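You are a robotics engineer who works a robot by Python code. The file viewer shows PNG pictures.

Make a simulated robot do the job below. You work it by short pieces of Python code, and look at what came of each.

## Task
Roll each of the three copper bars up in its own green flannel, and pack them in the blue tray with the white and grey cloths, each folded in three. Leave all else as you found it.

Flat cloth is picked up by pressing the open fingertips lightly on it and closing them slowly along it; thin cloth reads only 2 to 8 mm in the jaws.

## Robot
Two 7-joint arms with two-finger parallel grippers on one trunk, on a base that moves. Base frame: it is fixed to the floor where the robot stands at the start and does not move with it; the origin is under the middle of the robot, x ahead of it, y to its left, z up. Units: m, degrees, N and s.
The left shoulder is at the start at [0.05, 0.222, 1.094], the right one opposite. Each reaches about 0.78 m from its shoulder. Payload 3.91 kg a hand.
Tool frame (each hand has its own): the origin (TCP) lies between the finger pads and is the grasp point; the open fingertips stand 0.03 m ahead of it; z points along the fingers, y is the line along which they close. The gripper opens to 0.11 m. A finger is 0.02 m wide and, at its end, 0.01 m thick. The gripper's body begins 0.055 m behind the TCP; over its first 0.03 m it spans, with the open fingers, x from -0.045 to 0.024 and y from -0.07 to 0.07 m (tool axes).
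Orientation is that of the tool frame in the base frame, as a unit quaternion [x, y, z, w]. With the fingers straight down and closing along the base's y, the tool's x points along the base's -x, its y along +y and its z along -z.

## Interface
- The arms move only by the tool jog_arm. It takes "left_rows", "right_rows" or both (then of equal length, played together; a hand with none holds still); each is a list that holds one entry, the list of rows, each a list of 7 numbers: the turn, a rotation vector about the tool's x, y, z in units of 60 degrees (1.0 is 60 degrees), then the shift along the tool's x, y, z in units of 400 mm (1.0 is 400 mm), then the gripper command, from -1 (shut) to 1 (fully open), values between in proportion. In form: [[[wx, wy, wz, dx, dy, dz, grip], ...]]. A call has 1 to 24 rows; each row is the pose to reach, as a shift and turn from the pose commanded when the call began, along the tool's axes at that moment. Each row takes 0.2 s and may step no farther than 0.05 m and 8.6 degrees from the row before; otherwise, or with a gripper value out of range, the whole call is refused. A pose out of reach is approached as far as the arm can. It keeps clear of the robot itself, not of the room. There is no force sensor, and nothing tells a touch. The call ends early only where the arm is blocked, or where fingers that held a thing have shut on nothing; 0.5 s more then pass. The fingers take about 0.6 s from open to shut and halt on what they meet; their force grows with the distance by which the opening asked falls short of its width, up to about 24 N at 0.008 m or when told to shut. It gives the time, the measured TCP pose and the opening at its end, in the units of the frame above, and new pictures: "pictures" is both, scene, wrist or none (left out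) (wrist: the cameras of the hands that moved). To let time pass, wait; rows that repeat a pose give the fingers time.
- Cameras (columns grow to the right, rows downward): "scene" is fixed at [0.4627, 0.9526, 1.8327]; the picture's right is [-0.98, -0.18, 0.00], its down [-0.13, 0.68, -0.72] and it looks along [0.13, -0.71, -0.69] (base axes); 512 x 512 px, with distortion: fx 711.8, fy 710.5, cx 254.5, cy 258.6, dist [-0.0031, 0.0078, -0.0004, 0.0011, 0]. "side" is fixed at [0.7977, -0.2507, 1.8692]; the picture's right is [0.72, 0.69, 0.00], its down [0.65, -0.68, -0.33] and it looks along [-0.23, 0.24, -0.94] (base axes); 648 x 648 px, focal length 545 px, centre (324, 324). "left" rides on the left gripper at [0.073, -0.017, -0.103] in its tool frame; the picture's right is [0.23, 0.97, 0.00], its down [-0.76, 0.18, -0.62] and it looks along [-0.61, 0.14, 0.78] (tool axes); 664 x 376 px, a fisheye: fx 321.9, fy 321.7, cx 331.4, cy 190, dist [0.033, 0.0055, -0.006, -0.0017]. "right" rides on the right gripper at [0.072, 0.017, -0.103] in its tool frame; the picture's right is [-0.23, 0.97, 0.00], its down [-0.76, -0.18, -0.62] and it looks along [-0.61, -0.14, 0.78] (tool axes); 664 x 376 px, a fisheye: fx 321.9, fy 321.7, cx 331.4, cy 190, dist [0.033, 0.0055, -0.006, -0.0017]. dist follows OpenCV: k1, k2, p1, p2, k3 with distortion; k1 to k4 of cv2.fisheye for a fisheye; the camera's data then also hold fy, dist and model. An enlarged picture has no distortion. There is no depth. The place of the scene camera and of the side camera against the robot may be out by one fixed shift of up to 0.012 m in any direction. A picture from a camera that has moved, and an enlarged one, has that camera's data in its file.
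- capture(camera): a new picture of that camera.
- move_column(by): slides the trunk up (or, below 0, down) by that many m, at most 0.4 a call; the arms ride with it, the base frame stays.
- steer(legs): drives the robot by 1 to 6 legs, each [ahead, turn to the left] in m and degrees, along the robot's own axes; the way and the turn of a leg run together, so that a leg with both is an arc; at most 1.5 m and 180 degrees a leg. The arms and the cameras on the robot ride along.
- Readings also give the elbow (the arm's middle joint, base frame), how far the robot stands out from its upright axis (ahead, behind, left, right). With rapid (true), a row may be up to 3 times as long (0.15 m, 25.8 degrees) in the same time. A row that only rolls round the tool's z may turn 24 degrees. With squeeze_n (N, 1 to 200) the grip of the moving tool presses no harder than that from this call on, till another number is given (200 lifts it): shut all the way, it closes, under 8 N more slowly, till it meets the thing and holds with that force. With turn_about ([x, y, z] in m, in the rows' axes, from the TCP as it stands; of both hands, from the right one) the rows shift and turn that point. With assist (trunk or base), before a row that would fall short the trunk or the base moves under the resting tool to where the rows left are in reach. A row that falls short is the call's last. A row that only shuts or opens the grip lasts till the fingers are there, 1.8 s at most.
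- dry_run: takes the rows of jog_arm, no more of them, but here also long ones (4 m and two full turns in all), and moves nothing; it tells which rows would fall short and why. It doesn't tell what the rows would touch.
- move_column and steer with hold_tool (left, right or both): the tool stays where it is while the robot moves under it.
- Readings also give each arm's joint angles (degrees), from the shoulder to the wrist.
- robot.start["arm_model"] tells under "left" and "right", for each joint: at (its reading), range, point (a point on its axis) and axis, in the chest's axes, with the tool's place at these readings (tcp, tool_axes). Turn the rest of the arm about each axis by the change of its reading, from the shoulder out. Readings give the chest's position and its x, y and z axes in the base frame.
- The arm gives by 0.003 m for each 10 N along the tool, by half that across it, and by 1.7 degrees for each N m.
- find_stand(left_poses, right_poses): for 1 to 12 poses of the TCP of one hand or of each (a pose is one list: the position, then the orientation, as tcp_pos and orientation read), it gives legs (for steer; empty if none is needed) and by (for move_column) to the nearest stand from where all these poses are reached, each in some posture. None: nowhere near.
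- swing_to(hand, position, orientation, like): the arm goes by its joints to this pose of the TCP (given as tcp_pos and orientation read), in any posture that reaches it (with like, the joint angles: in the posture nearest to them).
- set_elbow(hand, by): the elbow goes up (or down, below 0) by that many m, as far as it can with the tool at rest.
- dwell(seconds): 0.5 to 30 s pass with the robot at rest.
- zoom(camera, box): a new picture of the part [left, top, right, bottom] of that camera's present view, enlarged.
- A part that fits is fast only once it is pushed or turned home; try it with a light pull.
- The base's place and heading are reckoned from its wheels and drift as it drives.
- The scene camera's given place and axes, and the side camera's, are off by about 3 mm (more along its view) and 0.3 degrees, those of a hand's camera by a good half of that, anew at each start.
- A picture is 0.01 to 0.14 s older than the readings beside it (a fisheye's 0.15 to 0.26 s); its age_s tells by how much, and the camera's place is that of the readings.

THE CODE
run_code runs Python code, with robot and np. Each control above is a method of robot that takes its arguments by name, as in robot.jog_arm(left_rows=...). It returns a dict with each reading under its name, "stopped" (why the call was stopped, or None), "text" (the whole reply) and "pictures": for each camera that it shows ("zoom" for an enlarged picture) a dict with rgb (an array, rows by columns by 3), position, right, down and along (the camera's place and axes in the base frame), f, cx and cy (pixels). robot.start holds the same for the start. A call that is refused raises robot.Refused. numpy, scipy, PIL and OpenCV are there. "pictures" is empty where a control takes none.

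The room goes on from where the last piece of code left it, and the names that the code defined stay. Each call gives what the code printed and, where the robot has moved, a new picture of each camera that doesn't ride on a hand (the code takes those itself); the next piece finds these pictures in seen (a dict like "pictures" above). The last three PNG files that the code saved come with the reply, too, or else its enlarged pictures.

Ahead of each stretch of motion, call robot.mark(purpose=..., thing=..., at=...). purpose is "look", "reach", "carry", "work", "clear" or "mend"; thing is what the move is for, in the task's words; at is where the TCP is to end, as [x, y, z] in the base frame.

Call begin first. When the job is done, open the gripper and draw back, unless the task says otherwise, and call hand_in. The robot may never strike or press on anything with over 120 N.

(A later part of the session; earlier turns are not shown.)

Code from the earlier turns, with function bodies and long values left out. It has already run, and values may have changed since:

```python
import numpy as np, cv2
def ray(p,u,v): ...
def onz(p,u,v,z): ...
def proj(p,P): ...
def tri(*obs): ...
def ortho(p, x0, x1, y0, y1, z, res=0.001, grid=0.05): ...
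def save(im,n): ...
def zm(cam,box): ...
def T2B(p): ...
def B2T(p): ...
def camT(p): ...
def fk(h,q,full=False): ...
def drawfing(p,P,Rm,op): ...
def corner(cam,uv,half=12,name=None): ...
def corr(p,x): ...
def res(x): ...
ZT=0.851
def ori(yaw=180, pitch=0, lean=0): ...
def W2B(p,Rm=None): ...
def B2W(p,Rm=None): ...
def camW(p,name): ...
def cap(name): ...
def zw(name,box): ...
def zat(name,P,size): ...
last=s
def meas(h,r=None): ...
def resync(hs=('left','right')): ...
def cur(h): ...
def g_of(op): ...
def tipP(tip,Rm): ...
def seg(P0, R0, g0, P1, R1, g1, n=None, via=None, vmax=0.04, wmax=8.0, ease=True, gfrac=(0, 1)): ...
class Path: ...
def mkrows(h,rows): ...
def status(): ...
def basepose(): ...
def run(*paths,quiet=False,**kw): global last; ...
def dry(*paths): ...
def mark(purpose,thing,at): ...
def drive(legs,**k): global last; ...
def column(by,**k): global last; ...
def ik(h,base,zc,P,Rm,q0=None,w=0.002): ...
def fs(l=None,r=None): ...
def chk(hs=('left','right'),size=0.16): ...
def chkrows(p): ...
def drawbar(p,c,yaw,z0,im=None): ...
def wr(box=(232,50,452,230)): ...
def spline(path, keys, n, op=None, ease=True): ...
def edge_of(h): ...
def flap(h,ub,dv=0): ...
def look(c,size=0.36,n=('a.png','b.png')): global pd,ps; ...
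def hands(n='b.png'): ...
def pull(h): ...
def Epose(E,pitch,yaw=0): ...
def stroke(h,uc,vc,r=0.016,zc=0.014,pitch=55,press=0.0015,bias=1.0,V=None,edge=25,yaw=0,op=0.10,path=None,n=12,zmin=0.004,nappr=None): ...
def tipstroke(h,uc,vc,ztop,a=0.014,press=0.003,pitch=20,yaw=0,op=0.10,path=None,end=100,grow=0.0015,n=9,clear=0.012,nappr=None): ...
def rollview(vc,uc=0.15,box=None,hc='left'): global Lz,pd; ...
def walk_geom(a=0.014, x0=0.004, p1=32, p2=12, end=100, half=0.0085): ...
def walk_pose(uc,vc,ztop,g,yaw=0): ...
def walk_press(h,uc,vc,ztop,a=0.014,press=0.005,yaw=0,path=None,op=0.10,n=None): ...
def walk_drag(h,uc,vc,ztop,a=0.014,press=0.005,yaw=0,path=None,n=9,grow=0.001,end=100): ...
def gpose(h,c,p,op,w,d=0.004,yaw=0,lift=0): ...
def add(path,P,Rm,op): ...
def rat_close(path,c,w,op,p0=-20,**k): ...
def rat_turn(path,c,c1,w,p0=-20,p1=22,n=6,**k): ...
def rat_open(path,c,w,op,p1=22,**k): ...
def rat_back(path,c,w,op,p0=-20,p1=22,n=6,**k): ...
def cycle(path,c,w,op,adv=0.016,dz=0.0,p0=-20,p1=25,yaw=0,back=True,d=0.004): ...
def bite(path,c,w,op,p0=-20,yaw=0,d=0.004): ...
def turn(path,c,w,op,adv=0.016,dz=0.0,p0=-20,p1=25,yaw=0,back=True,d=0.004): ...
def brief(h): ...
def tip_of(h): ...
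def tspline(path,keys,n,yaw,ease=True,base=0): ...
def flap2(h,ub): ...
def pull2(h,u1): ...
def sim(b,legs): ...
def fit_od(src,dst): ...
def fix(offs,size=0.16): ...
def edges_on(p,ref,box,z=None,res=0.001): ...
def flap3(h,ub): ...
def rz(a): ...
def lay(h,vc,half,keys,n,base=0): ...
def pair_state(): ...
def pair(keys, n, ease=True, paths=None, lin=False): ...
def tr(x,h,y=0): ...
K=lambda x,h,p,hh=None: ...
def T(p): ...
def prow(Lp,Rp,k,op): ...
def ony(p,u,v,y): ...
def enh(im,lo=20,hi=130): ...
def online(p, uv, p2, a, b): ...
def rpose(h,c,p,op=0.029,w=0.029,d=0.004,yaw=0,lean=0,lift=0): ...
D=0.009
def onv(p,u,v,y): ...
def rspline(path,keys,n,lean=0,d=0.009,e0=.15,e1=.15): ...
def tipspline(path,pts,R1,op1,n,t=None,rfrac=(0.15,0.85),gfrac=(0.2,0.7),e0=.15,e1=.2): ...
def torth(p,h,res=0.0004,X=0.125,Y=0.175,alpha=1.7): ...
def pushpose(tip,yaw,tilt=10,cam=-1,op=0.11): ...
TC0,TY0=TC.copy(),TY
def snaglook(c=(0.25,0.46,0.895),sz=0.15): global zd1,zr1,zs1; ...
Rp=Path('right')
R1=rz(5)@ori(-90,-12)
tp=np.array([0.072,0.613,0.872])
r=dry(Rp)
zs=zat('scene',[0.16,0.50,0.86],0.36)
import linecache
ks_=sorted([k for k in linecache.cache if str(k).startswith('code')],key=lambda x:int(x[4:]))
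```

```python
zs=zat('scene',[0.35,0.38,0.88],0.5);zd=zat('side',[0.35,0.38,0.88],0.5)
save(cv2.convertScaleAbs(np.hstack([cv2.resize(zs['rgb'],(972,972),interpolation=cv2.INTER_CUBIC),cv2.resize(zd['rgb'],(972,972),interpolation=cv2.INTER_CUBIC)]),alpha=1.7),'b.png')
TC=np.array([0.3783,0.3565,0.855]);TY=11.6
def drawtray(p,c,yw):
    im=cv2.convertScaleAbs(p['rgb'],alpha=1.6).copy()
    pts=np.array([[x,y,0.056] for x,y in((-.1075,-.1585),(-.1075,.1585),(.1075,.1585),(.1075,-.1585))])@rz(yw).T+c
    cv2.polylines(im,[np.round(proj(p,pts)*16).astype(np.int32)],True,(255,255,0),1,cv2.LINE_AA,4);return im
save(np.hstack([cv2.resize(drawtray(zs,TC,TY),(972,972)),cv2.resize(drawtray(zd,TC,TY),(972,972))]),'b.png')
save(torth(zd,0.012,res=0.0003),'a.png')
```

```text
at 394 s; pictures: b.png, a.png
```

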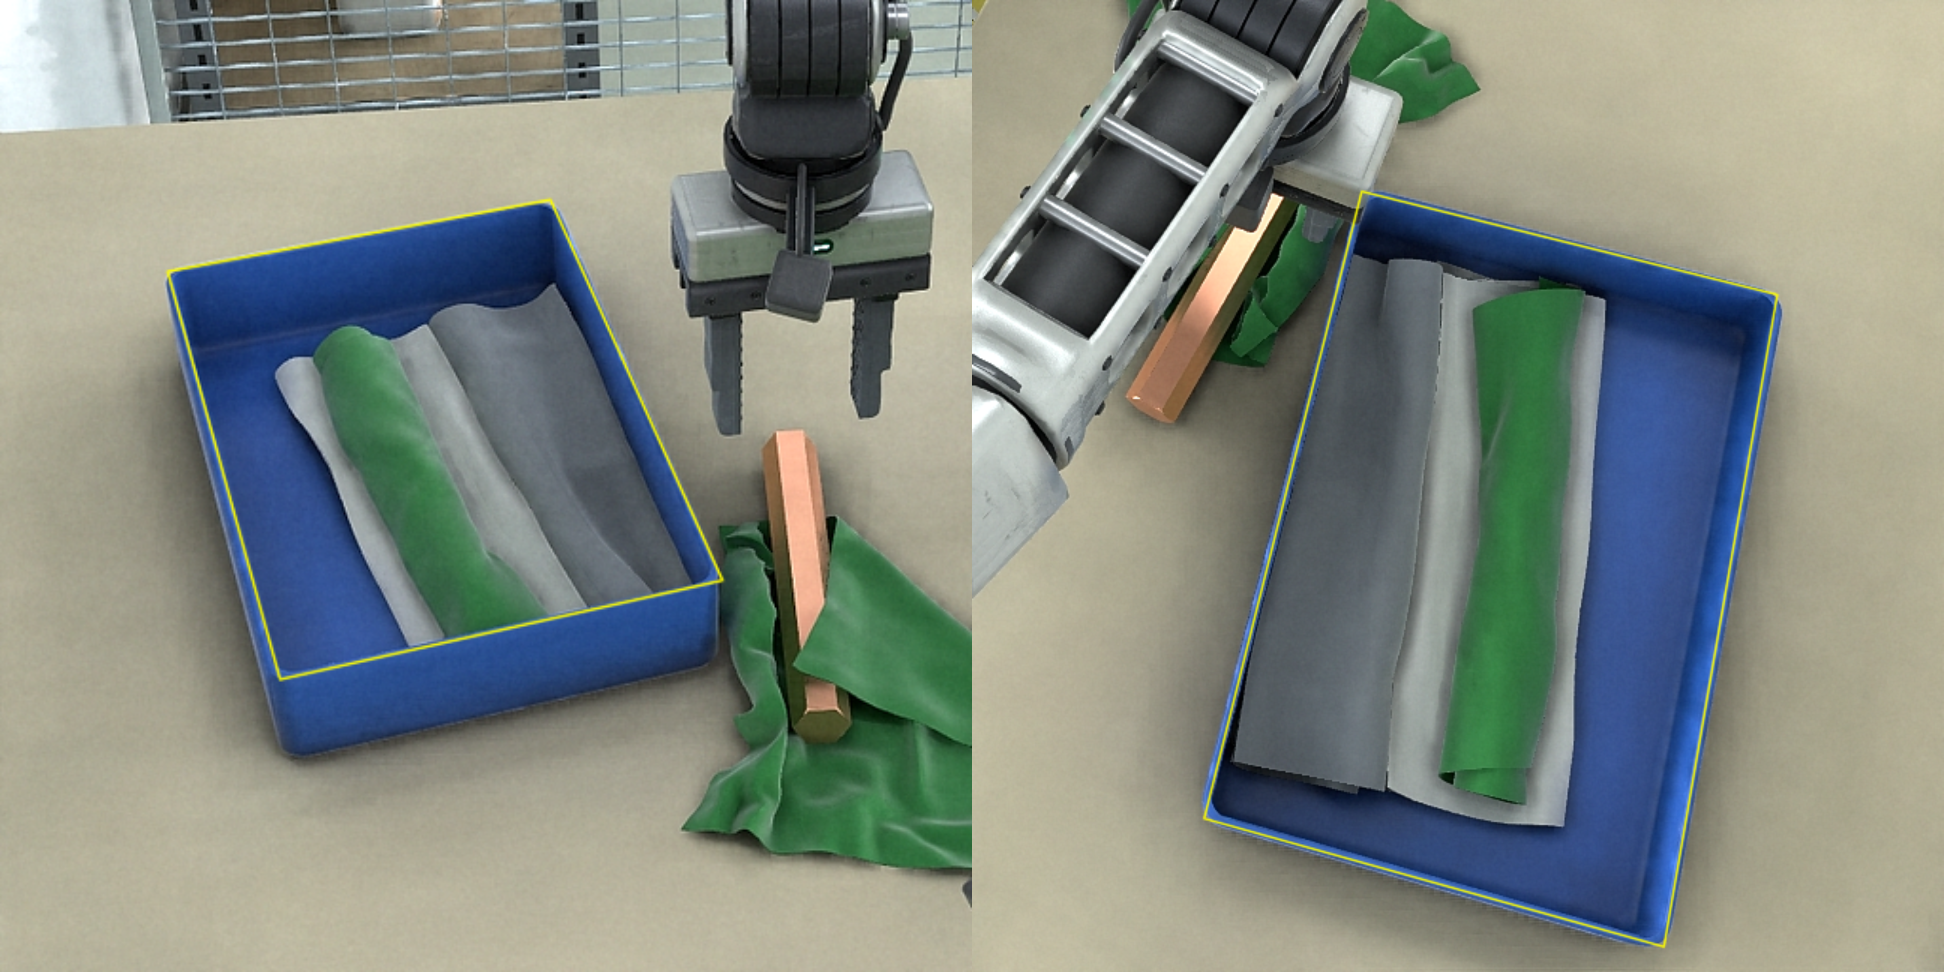

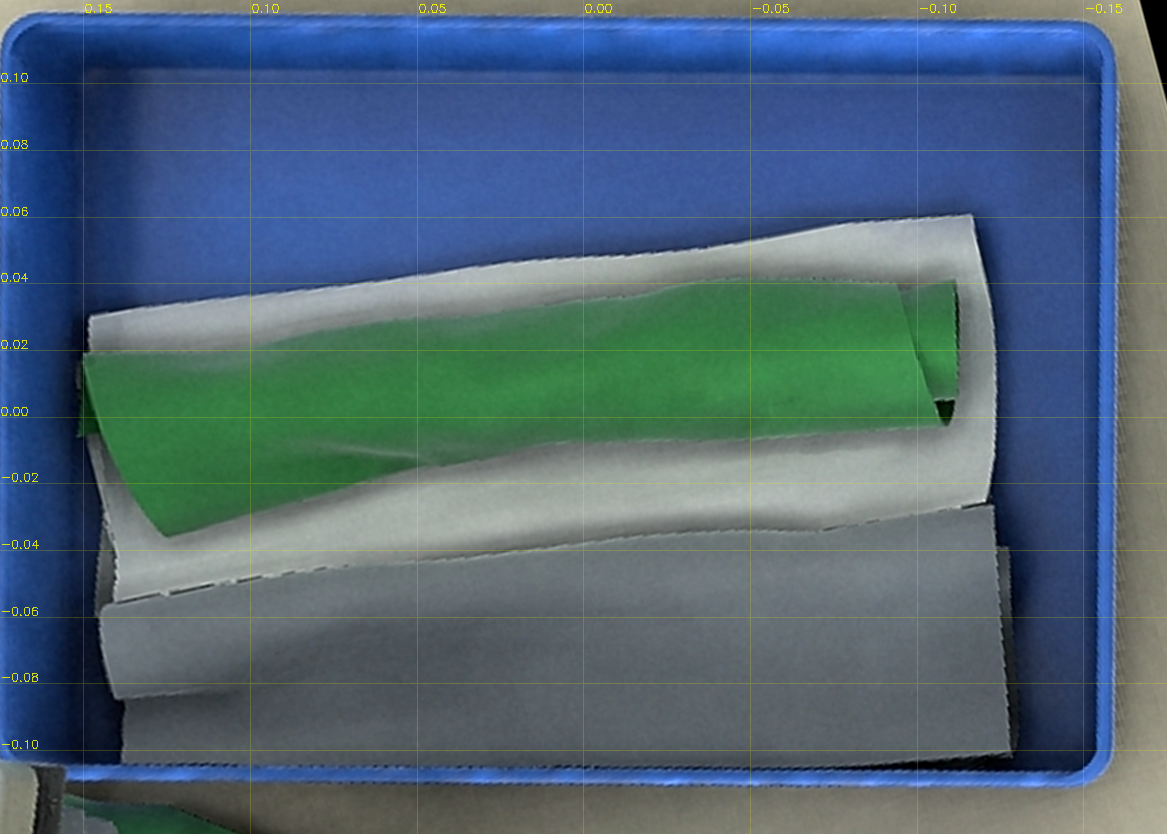

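```python
gw=np.array([-0.1072,0.03,0.036])
t0=TC+rz(TY)@gw;t1=TC0+rz(TY0)@gw;print(t0,t1)
Rm0=rz(TY)@ori(-90,0)
Rp=Path('right');tipspline(Rp,[t0+[-0.012,0.01,0.062],t0+[0,0,0.032],t0],Rm0,0.026,9,rfrac=(0,0.6),gfrac=(0,0.5),e1=0.3)
print(chkrows(Rp));r=dry(Rp)
if 'every row' in r['text']:
    mark('mend','blue tray',Rp.P);run(Rp);save(cv2.convertScaleAbs(zw('right',[195,0,475,280])['rgb'],alpha=1.8),'b.png');look(t0,0.2)
```

```text
[0.2673 0.3643 0.891 ] [0.3341 0.376  0.891 ]
(np.float64(0.028), np.float64(2.3))
dry 9 rows: every row is in reach
left tcp [0.11   0.866  0.9496] err mm [-0.4 -0.2 -0.8] deg 0.5 open 0.0595 q [105  95 -99 119 -66 107 -60]
right tcp [0.2685 0.3642 0.9206] err mm [ 1.2 -0.2 -0.4] deg 0.2 open 0.0273 q [ 111   37 -113  112  -77   75  -31]
t 396.5 base [-0.1331  0.4888  1.0297] chest z 1.0962
at 397 s; pictures: scene, side, b.png, a.png
```

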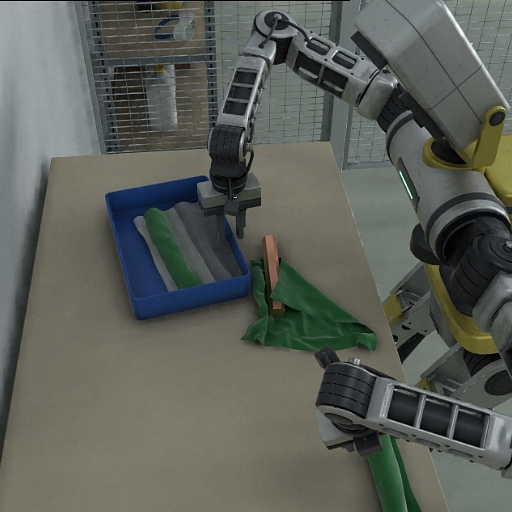

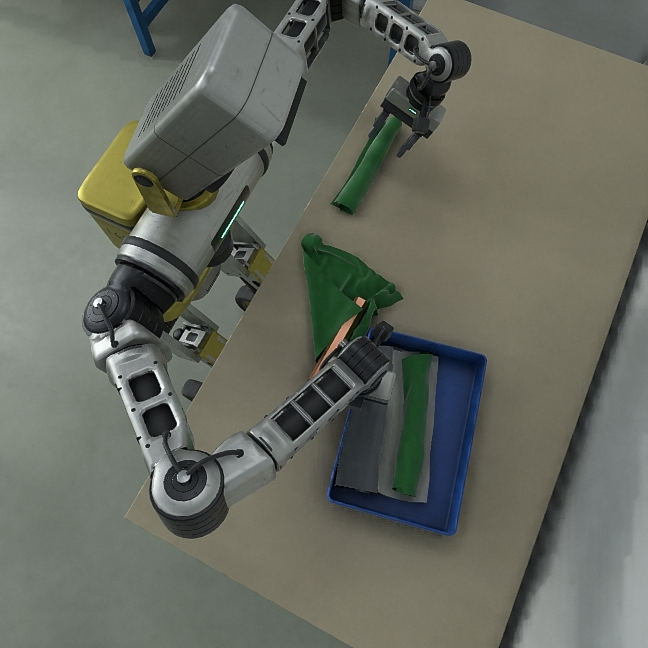

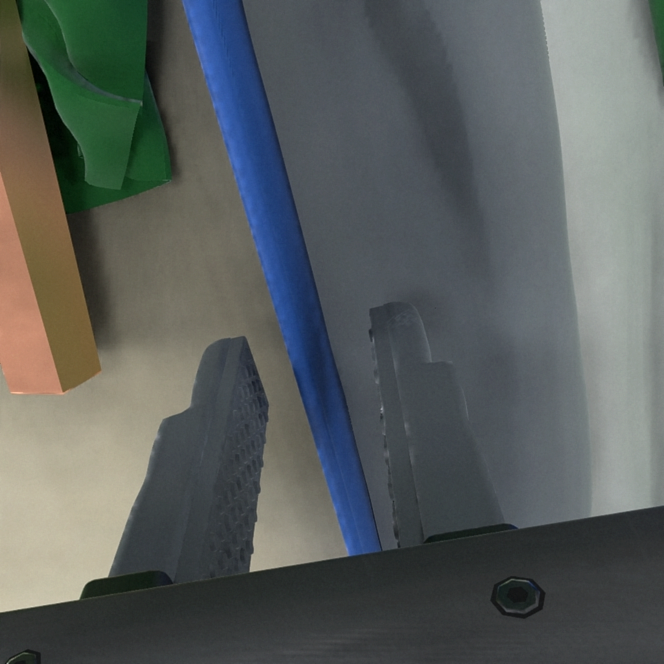

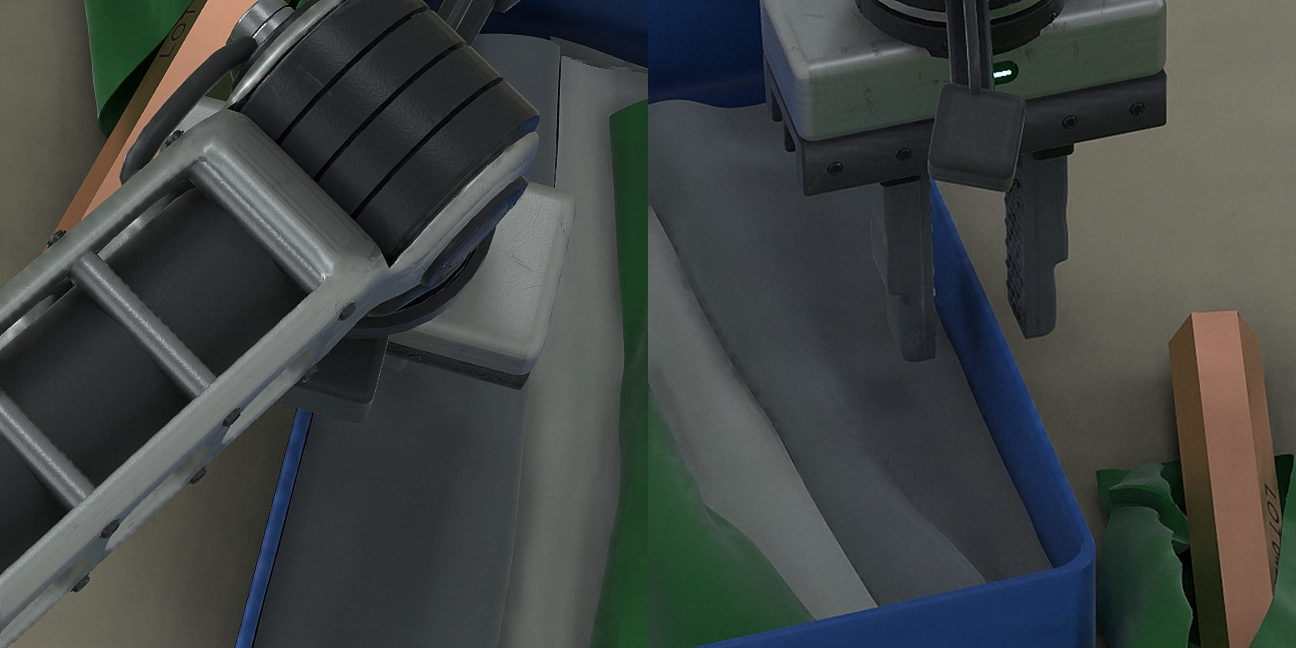

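```python
gw=np.array([-0.1072,0.03,0.040])
t0=TC+rz(TY)@gw;t1=TC0+rz(TY0)@gw
Rp=Path('right')
for o in(0.017,0.008,0): add(Rp,tipP(t0,Rm0),Rm0,o)
run(Rp)
if 0.001<last['right_opening']<0.008:
    Rp=Path('right').tip((t0+t1)/2,rz((TY+TY0)/2)@ori(-90,0),n=7);r=dry(Rp)
    if 'every row' in r['text']:
        mark('mend','blue tray',tipP(t1,Rm0));run(Rp);look([0.40,0.36,0.88],0.45)
```

```text
left tcp [0.1098 0.866  0.9497] err mm [-0.6 -0.3 -0.7] deg 0.5 open 0.0595 q [105  95 -99 119 -66 107 -60]
right tcp [0.2676 0.3644 0.9254] err mm [0.4 0.1 0.4] deg 0.2 open 0.0037 q [ 112   37 -112  112  -77   76  -31]
t 397.6 base [-0.1331  0.4888  1.0297] chest z 1.0962
dry 7 rows: every row is in reach
left tcp [0.1095 0.8661 0.9497] err mm [-0.9 -0.2 -0.7] deg 0.4 open 0.0595 q [105  95 -99 119 -66 107 -60]
right tcp [0.2985 0.3712 0.9255] err mm [-2.2  1.1  0.5] deg 0.6 open 0.0037 q [ 111   33 -113  104  -75   76  -31]
t 399.4 base [-0.1331  0.4888  1.0297] chest z 1.0972
at 399 s; pictures: scene, side, a.png
```

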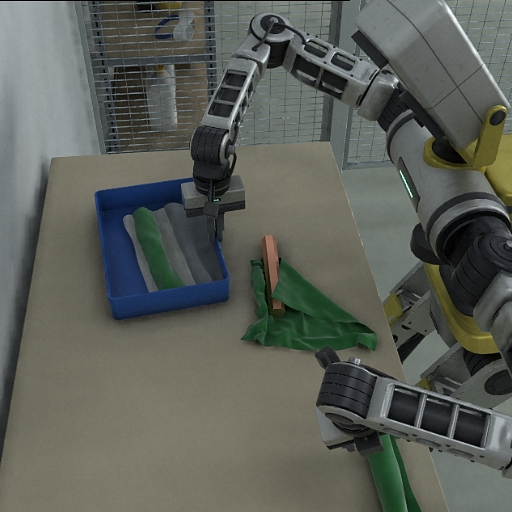

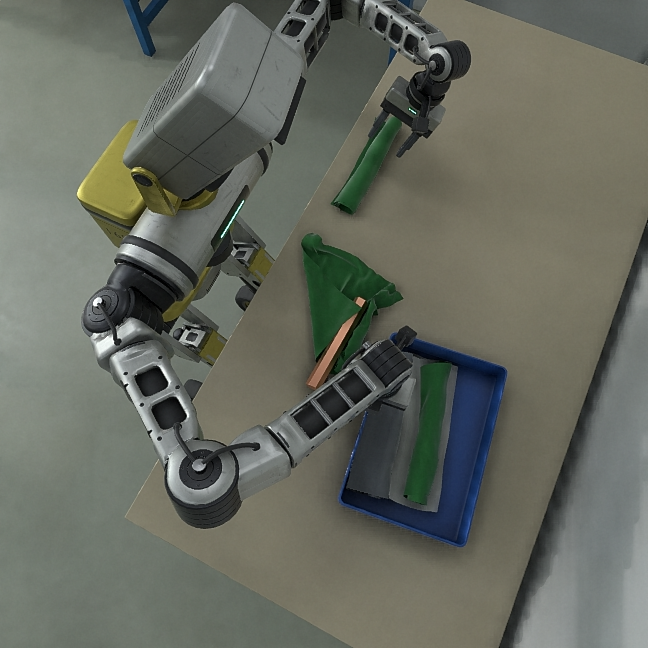

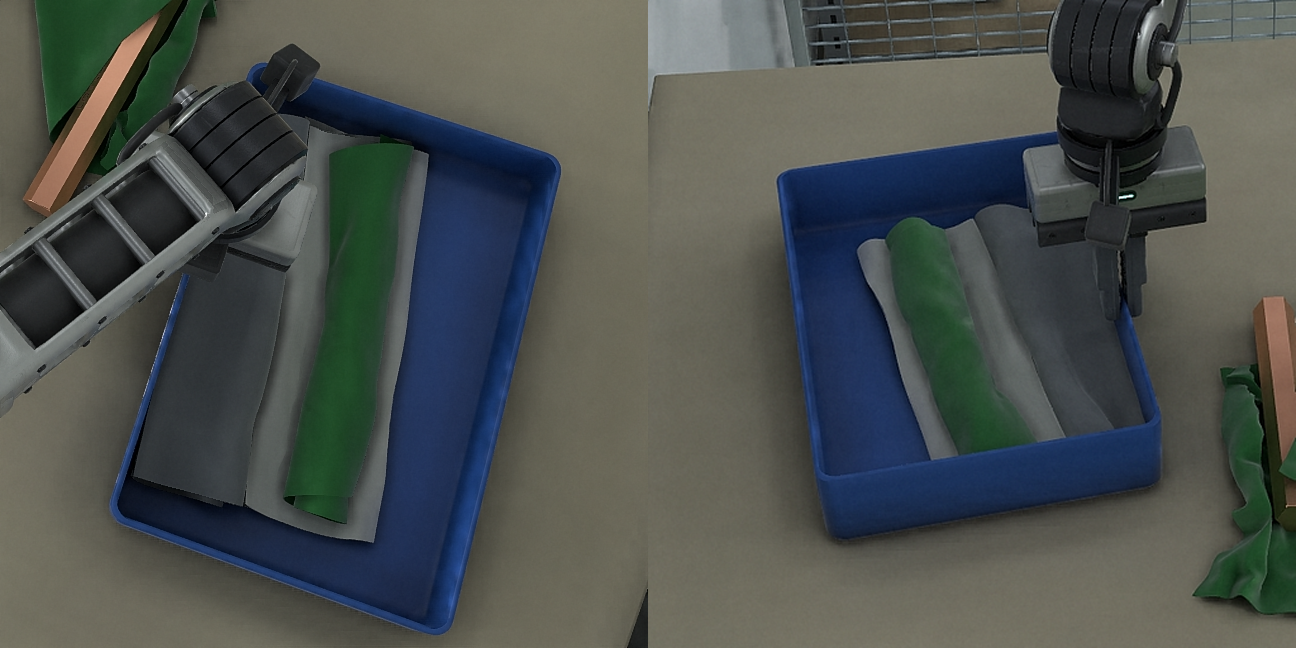

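```python
Rm1=rz(TY0)@ori(-90,0)
Rp=Path('right').tip(t1+[0.0025,0,0],rz(TY0-0.4)@ori(-90,0),n=7)
add(Rp,tipP(t1,Rm1),Rm1,0.014);add(Rp,tipP(t1+[0,0,0.004],Rm1),Rm1,0.024)
tipspline(Rp,[t1+[0.002,0,0.03],t1+[0.03,0.005,0.062]],rz(TY0)@ori(-90,5),0.03,5,e1=0.3)
r=dry(Rp)
if 'every row' in r['text']:
    run(Rp);TC,TY=TC0.copy(),TY0
    zs=zat('scene',TC+[0,0,0.03],0.42);zd=zat('side',TC+[0,0,0.03],0.42)
    save(np.hstack([cv2.resize(drawtray(zs,TC,TY),(972,972)),cv2.resize(drawtray(zd,TC,TY),(972,972))]),'a.png');hands()
```

```text
dry 14 rows: every row is in reach
left tcp [0.11   0.866  0.9497] err mm [-0.4 -0.2 -0.7] deg 0.4 open 0.0595 q [105  95 -99 119 -66 107 -60]
right tcp [0.3623 0.3812 0.9874] err mm [0.8 0.3 0.5] deg 0.1 open 0.0301 q [ 114   28 -110   89  -72   80  -35]
t 402.8 base [-0.1331  0.4888  1.0297] chest z 1.0969
at 403 s; pictures: scene, side, a.png, b.png
```

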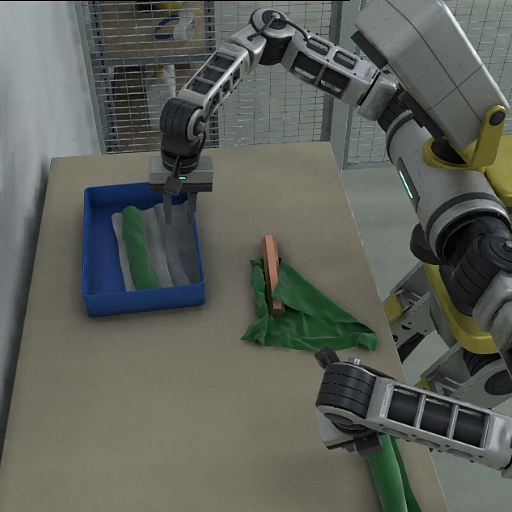

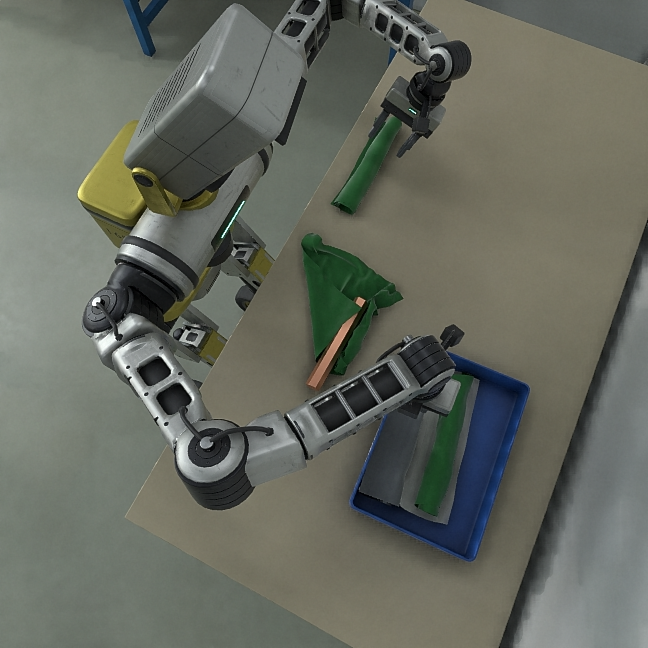

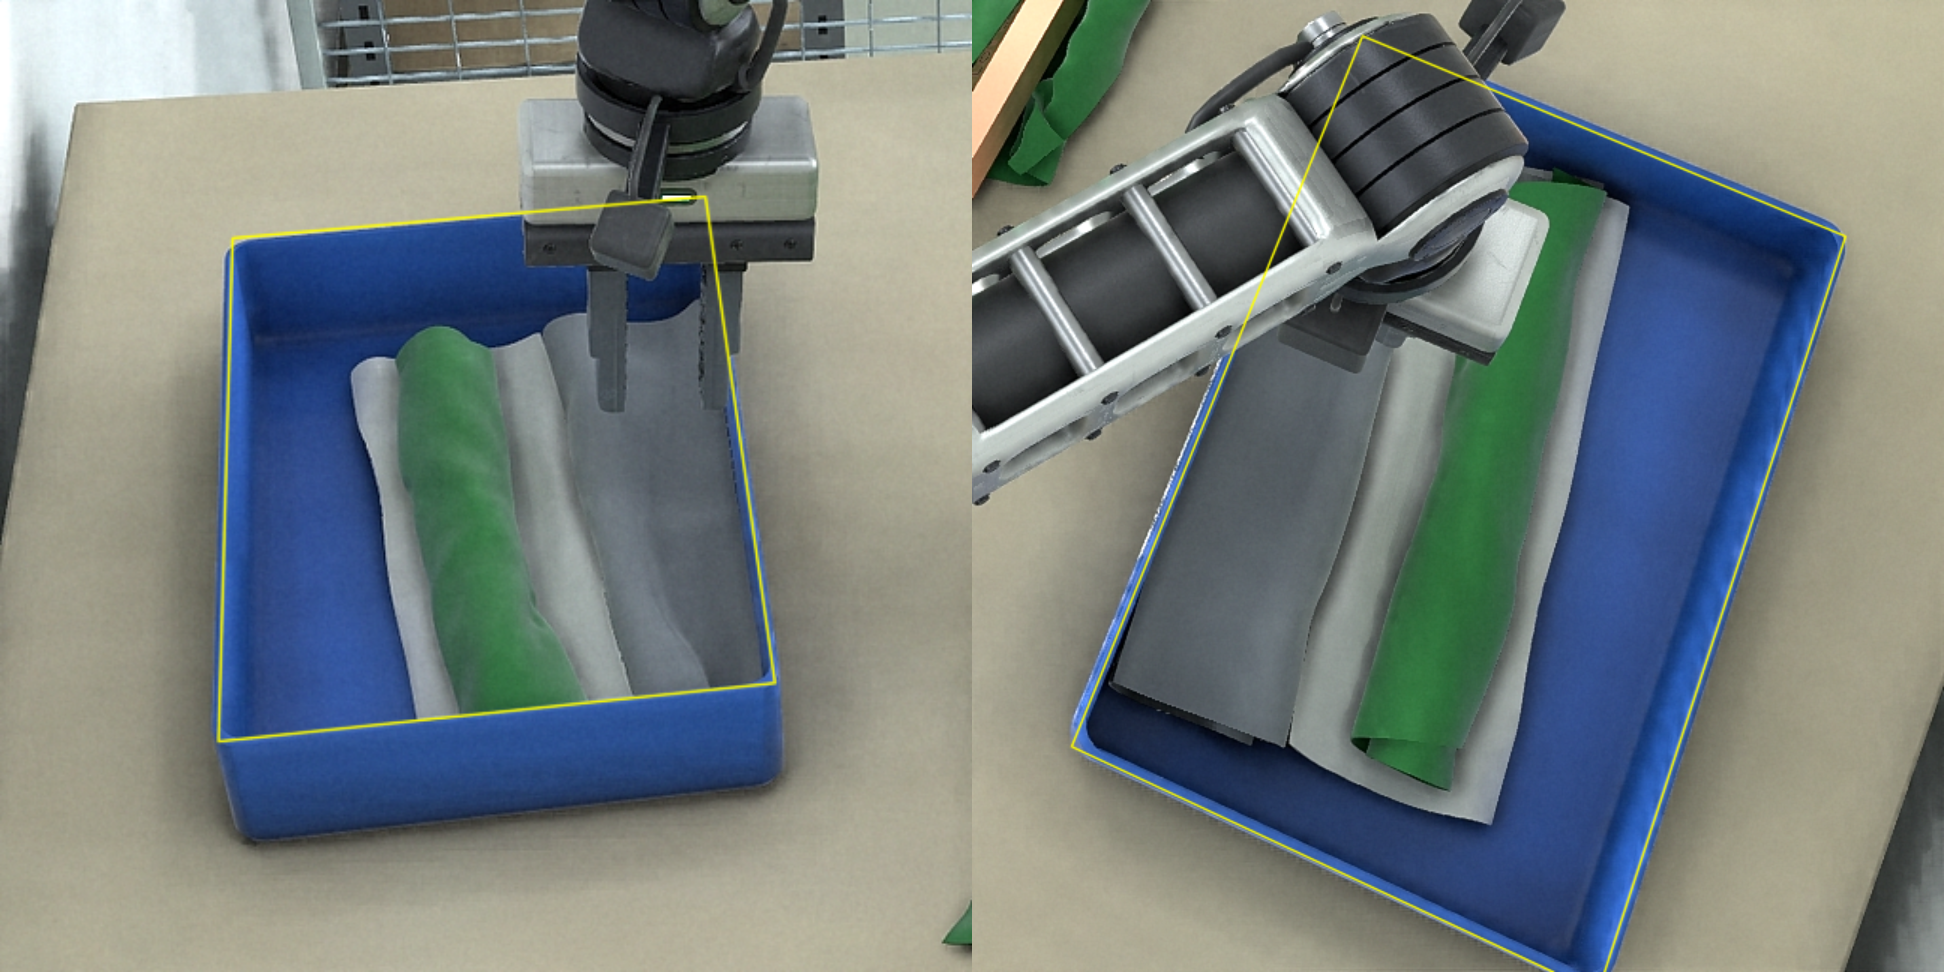

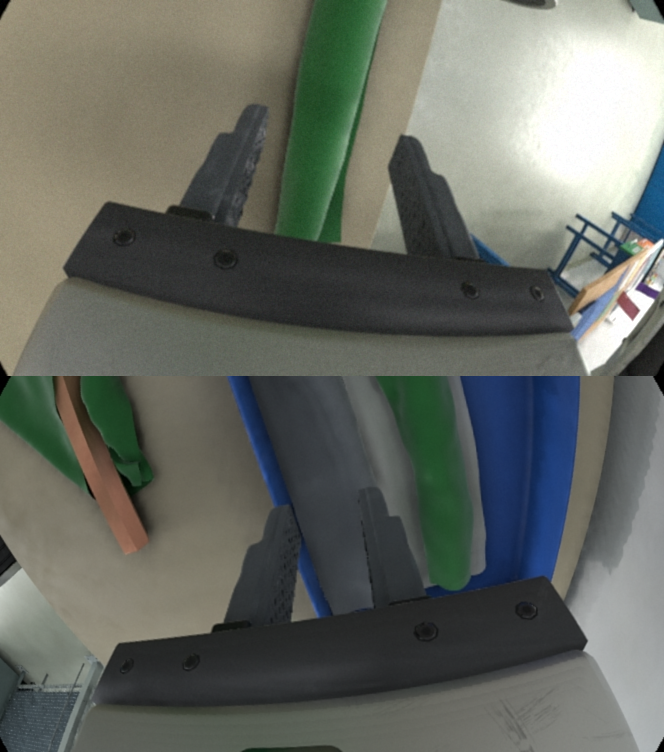

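```python
c0=tr(0.0155,0.025,0.015);YB=TY+6.4
P,Rm=rpose('right',c0,8,d=0.009,yaw=YB);tB=P+0.03*Rm[:,2]
Rp=Path('right');tipspline(Rp,[tB-0.075*Rm[:,2]+[-0.015,0,0],tB-0.04*Rm[:,2],tB],Rm,0.056,10,rfrac=(0,0.6),gfrac=(0,0.45),e1=0.3)
print(chkrows(Rp));r=dry(Rp)
if 'every row' in r['text']:
    mark('mend','roll B and the white cloth',P);run(Rp);save(cv2.convertScaleAbs(zw('right',[165,0,505,340])['rgb'],alpha=1.8),'b.png');look(c0,0.36)
```

```text
(np.float64(0.023), np.float64(2.2))
dry 10 rows: every row is in reach
left tcp [0.11   0.866  0.9496] err mm [-0.4 -0.2 -0.8] deg 0.4 open 0.0595 q [105  95 -99 119 -66 107 -60]
right tcp [0.4549 0.3656 0.9009] err mm [ 0.5 -0.1  0.1] deg 0.2 open 0.057 q [ 100   20 -110   64  -79   72  -56]
t 405.0 base [-0.1331  0.4888  1.0297] chest z 1.0969
at 405 s; pictures: scene, side, b.png, a.png
```

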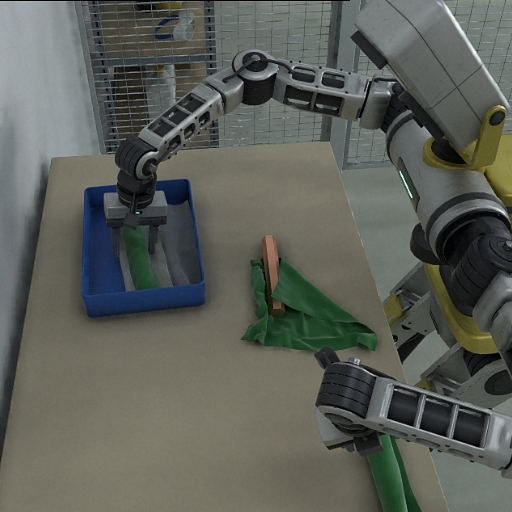

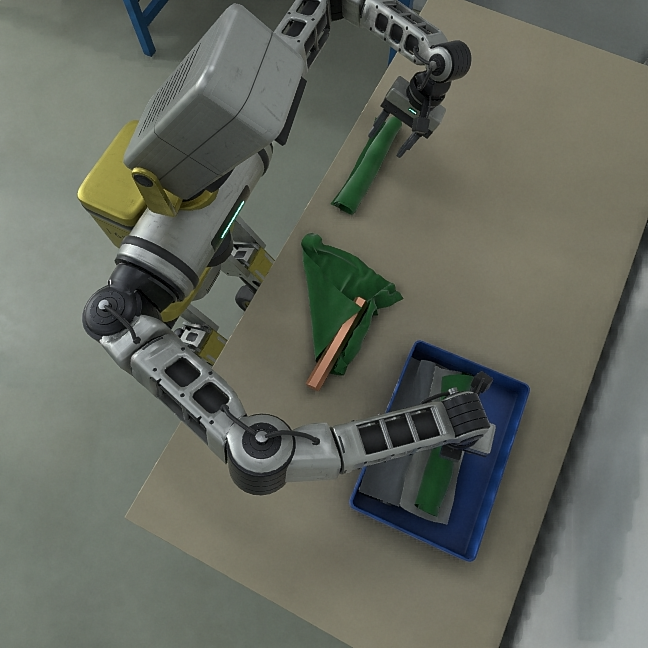

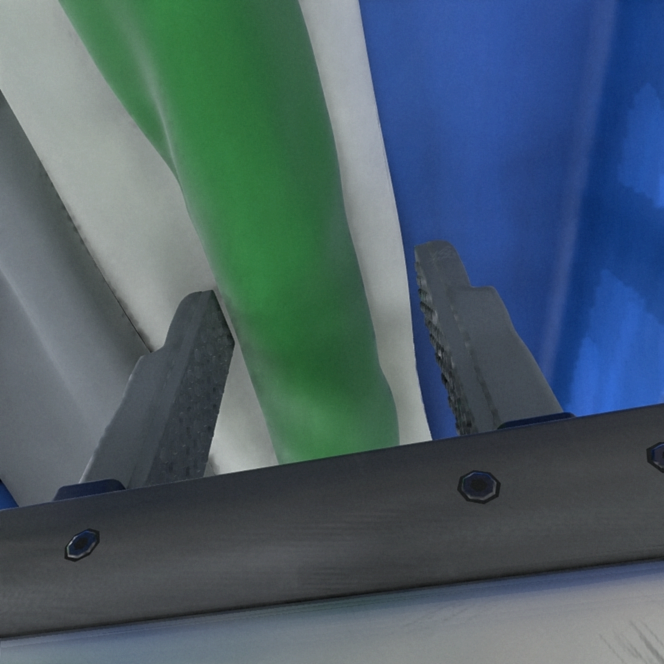

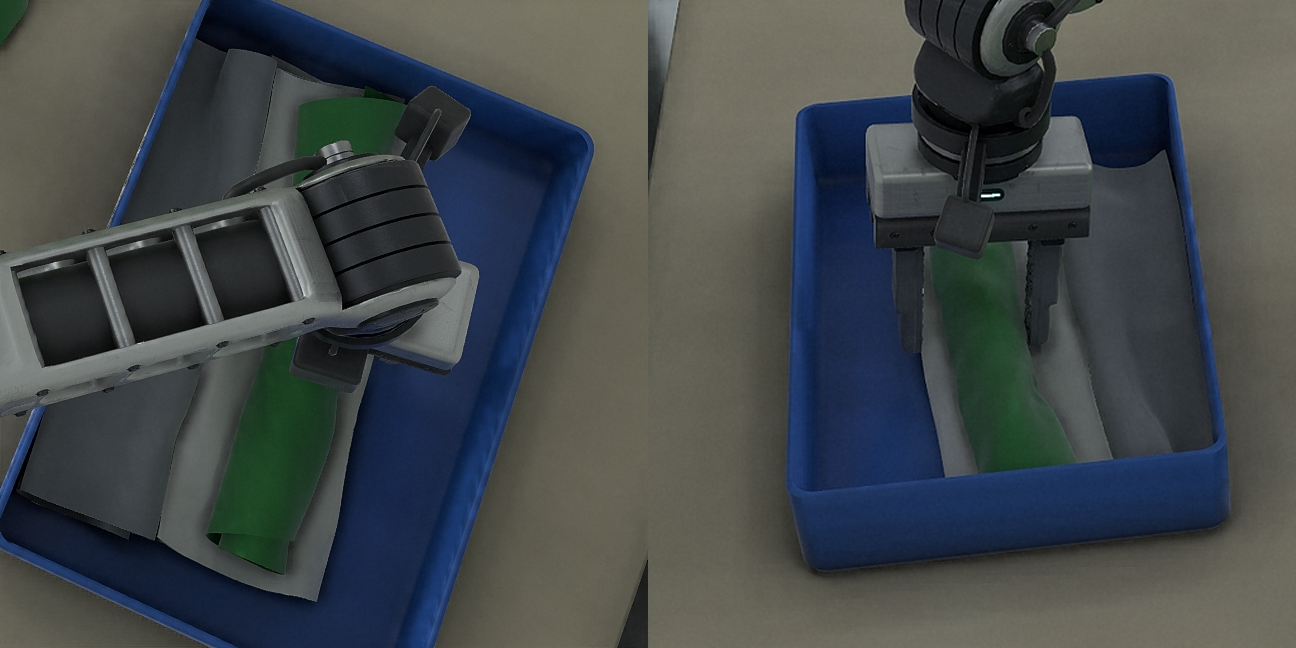

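```python
c0=tr(0.0135,0.025,0.015);c1=tr(0.059,0.0243,-0.002)
Rp=Path('right');P,Rm=rpose('right',c0,8,d=0.009,yaw=YB)
for o in(0.045,0.035,0): add(Rp,P,Rm,o)
cm=(c0+c1)/2;cm[2]=c1[2]
Rp.to(*rpose('right',cm,8,d=0.009,yaw=(YB+TY)/2),n=6);r=dry(Rp)
if 'every row' in r['text']:
    mark('mend','roll B and the white cloth',rpose('right',c1,8,d=0.009,yaw=TY)[0]);run(Rp);look(tr(0,0.02),0.42)
```

```text
dry 9 rows: every row is in reach
left tcp [0.1097 0.8661 0.9496] err mm [-0.7 -0.1 -0.8] deg 0.4 open 0.0595 q [105  95 -99 119 -66 107 -60]
right tcp [0.4747 0.3595 0.9008] err mm [-0.8  1.3  0.7] deg 0.4 open 0.0279 q [  98   17 -110   56  -78   74  -58]
t 407.5 base [-0.1331  0.4888  1.0297] chest z 1.0969
at 408 s; pictures: scene, side, a.png
```

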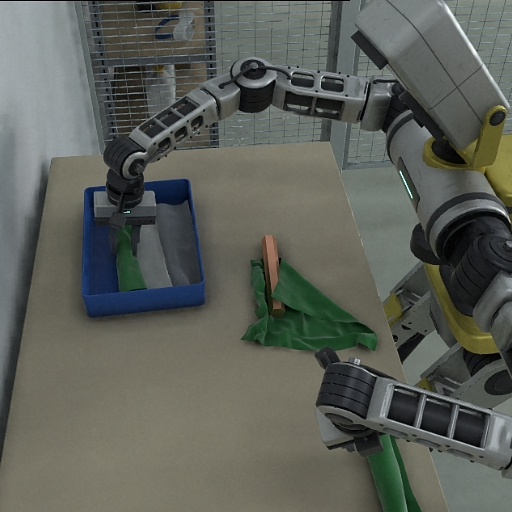

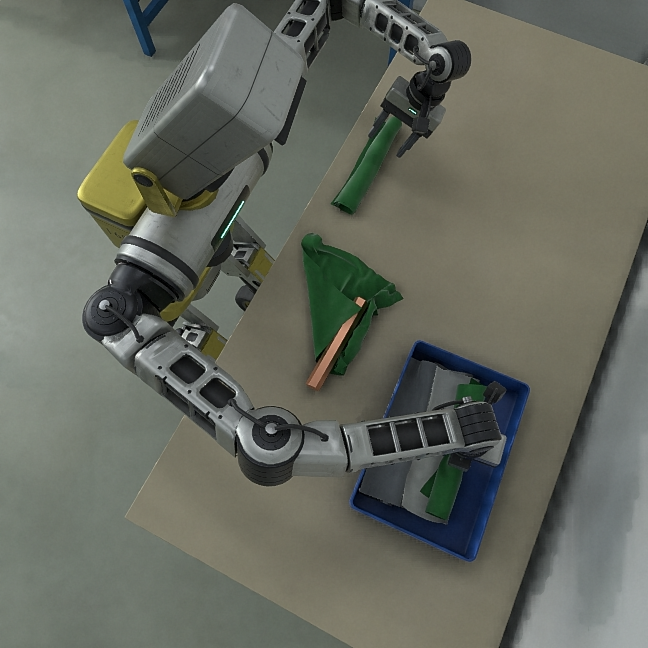

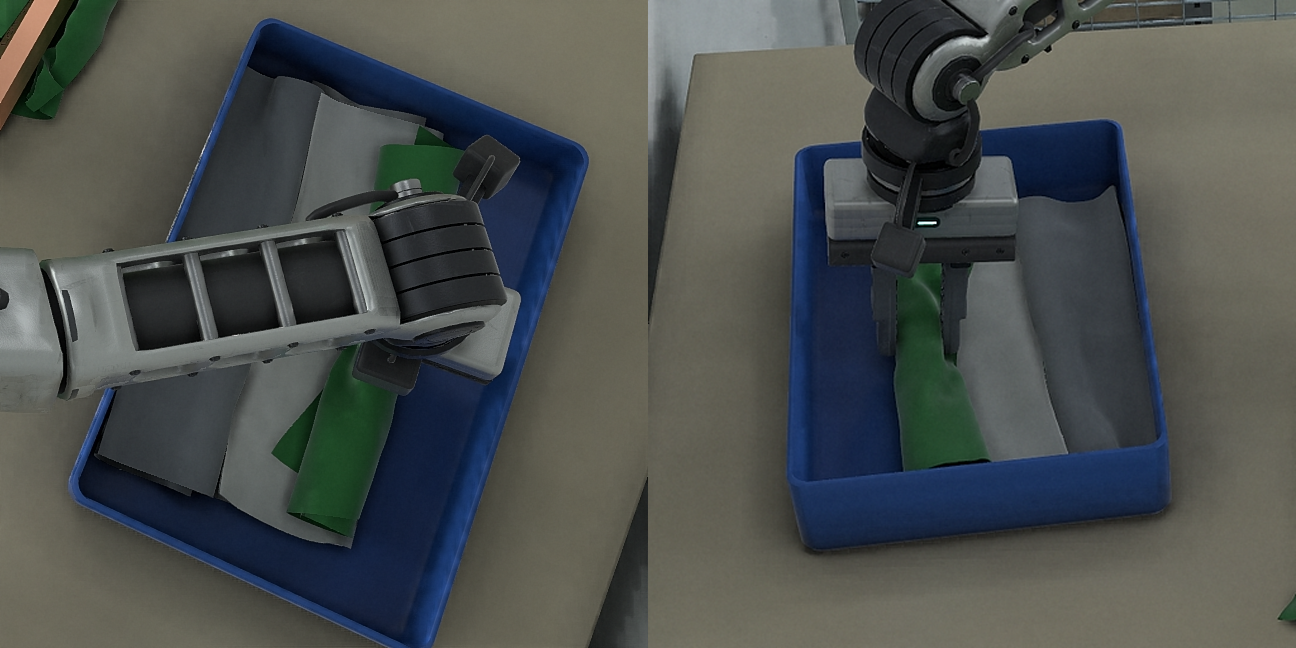

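```python
keys=[(0,cm,8,(YB+TY)/2),(0.35,tr(0.048,0.029,0.003),13,TY+2.5),(0.75,tr(0.067,0.026,-0.001),21,TY+1.5),(1,tr(0.070,0.0195,-0.002),22,TY+1.5)]
Rp=rspline(Path('right'),keys,9);print(chkrows(Rp));r=dry(Rp)
if 'every row' in r['text']:
    mark('mend','roll B: copper bar in its green flannel',Rp.P);run(Rp);look(tr(0.03,0.02),0.42);save(cv2.convertScaleAbs(zw('right',[165,0,505,340])['rgb'],alpha=1.8),'b.png')
```

```text
(np.float64(0.007), np.float64(3.2))
dry 9 rows: every row is in reach
left tcp [0.1094 0.8661 0.9498] err mm [-1.  -0.2 -0.6] deg 0.5 open 0.0595 q [105  95 -99 119 -66 107 -60]
right tcp [0.5042 0.3522 0.8982] err mm [-0.4  1.3  4.2] deg 0.3 open 0.0276 q [ 100   20 -115   63  -86   59  -49]
t 409.6 base [-0.1332  0.4888  1.0297] chest z 1.0969
at 410 s; pictures: scene, side, a.png, b.png
```

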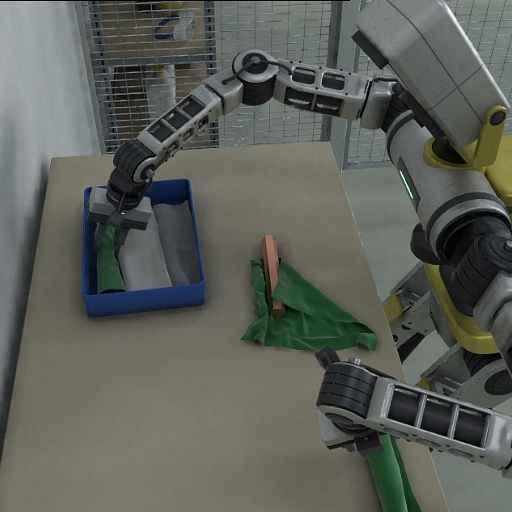

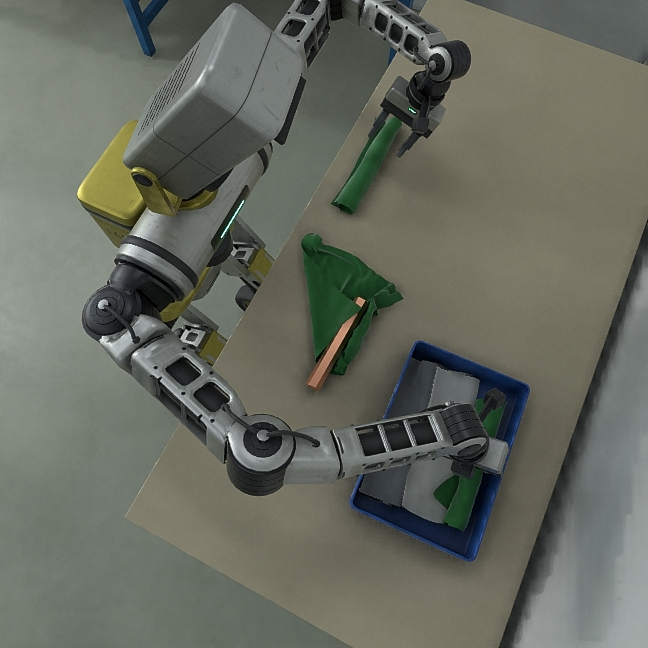

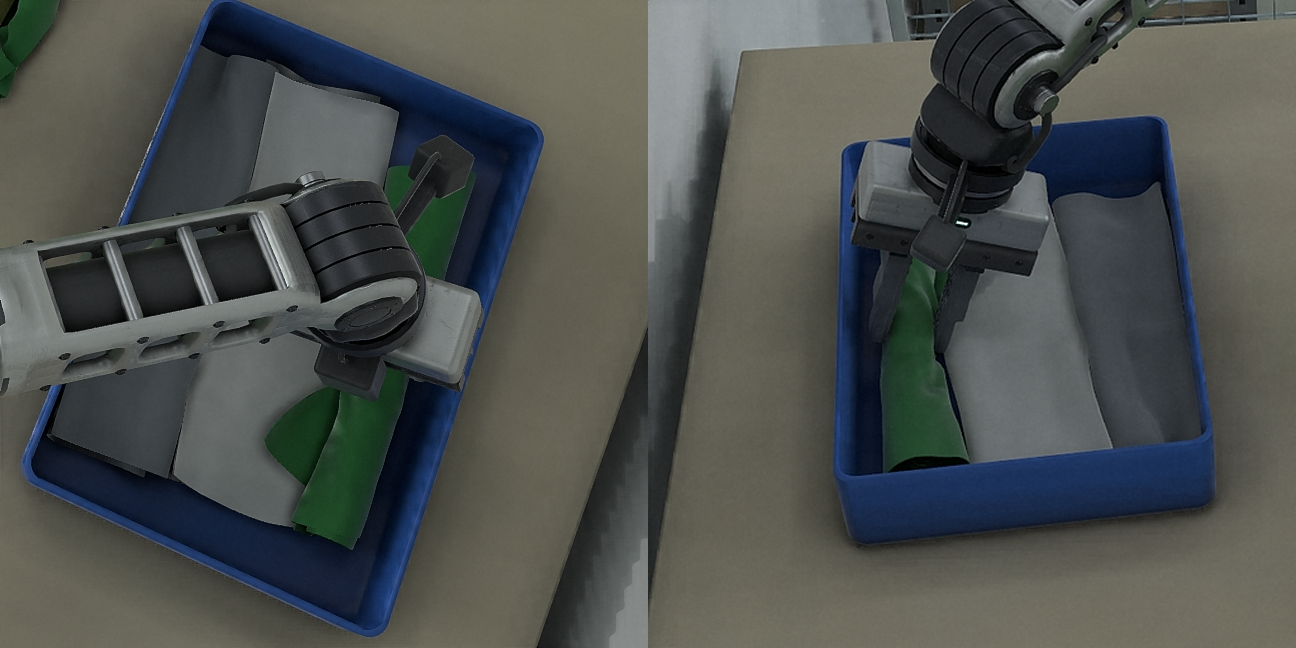

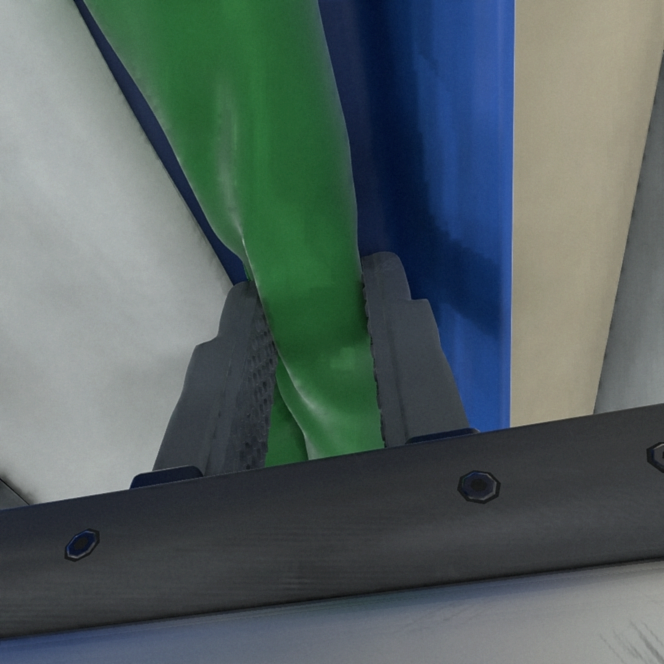

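```python
Rp=Path('right')
for x,hh,op in((0.069,0.0237,0.034),(0.068,0.026,0.039)): add(Rp,*rpose('right',tr(x,hh,-0.002),22,d=D,yaw=TY+1.5),op)
t0=Rp.P+0.03*Rp.R[:,2];z0=Rp.R[:,2];Rg=rz(TY+5)@ori(-90,5)
tipspline(Rp,[t0-0.04*z0,tr(0.01,0.085,0.04),tr(-0.056,0.075,0.085)],Rg,0.036,11,rfrac=(0.3,1),gfrac=(0.6,1),e1=0.3)
print(chkrows(Rp));r=dry(Rp)
if 'every row' in r['text']:
    mark('mend','grey cloth',Rp.P);run(Rp)
    zr1=zw('right',[165,0,505,340]);pr_=cap('right');save(cv2.convertScaleAbs(zr1['rgb'],alpha=2),'b.png');look(tr(-0.02,0.02,0.02),0.40)
    save(torth(pr_,0.015,res=0.0003,alpha=2),'c.png')
```

```text
(np.float64(0.025), np.float64(4.3))
dry 13 rows: every row is in reach
left tcp [0.11   0.866  0.9496] err mm [-0.4 -0.2 -0.8] deg 0.4 open 0.0595 q [105  95 -99 119 -66 107 -60]
right tcp [0.3815 0.4329 0.96  ] err mm [1.1 0.2 0.1] deg 0.2 open 0.0357 q [ 109   18 -109   79  -74   78  -39]
t 412.5 base [-0.1331  0.4888  1.0297] chest z 1.0967
at 413 s; pictures: scene, side, b.png, a.png, c.png
```

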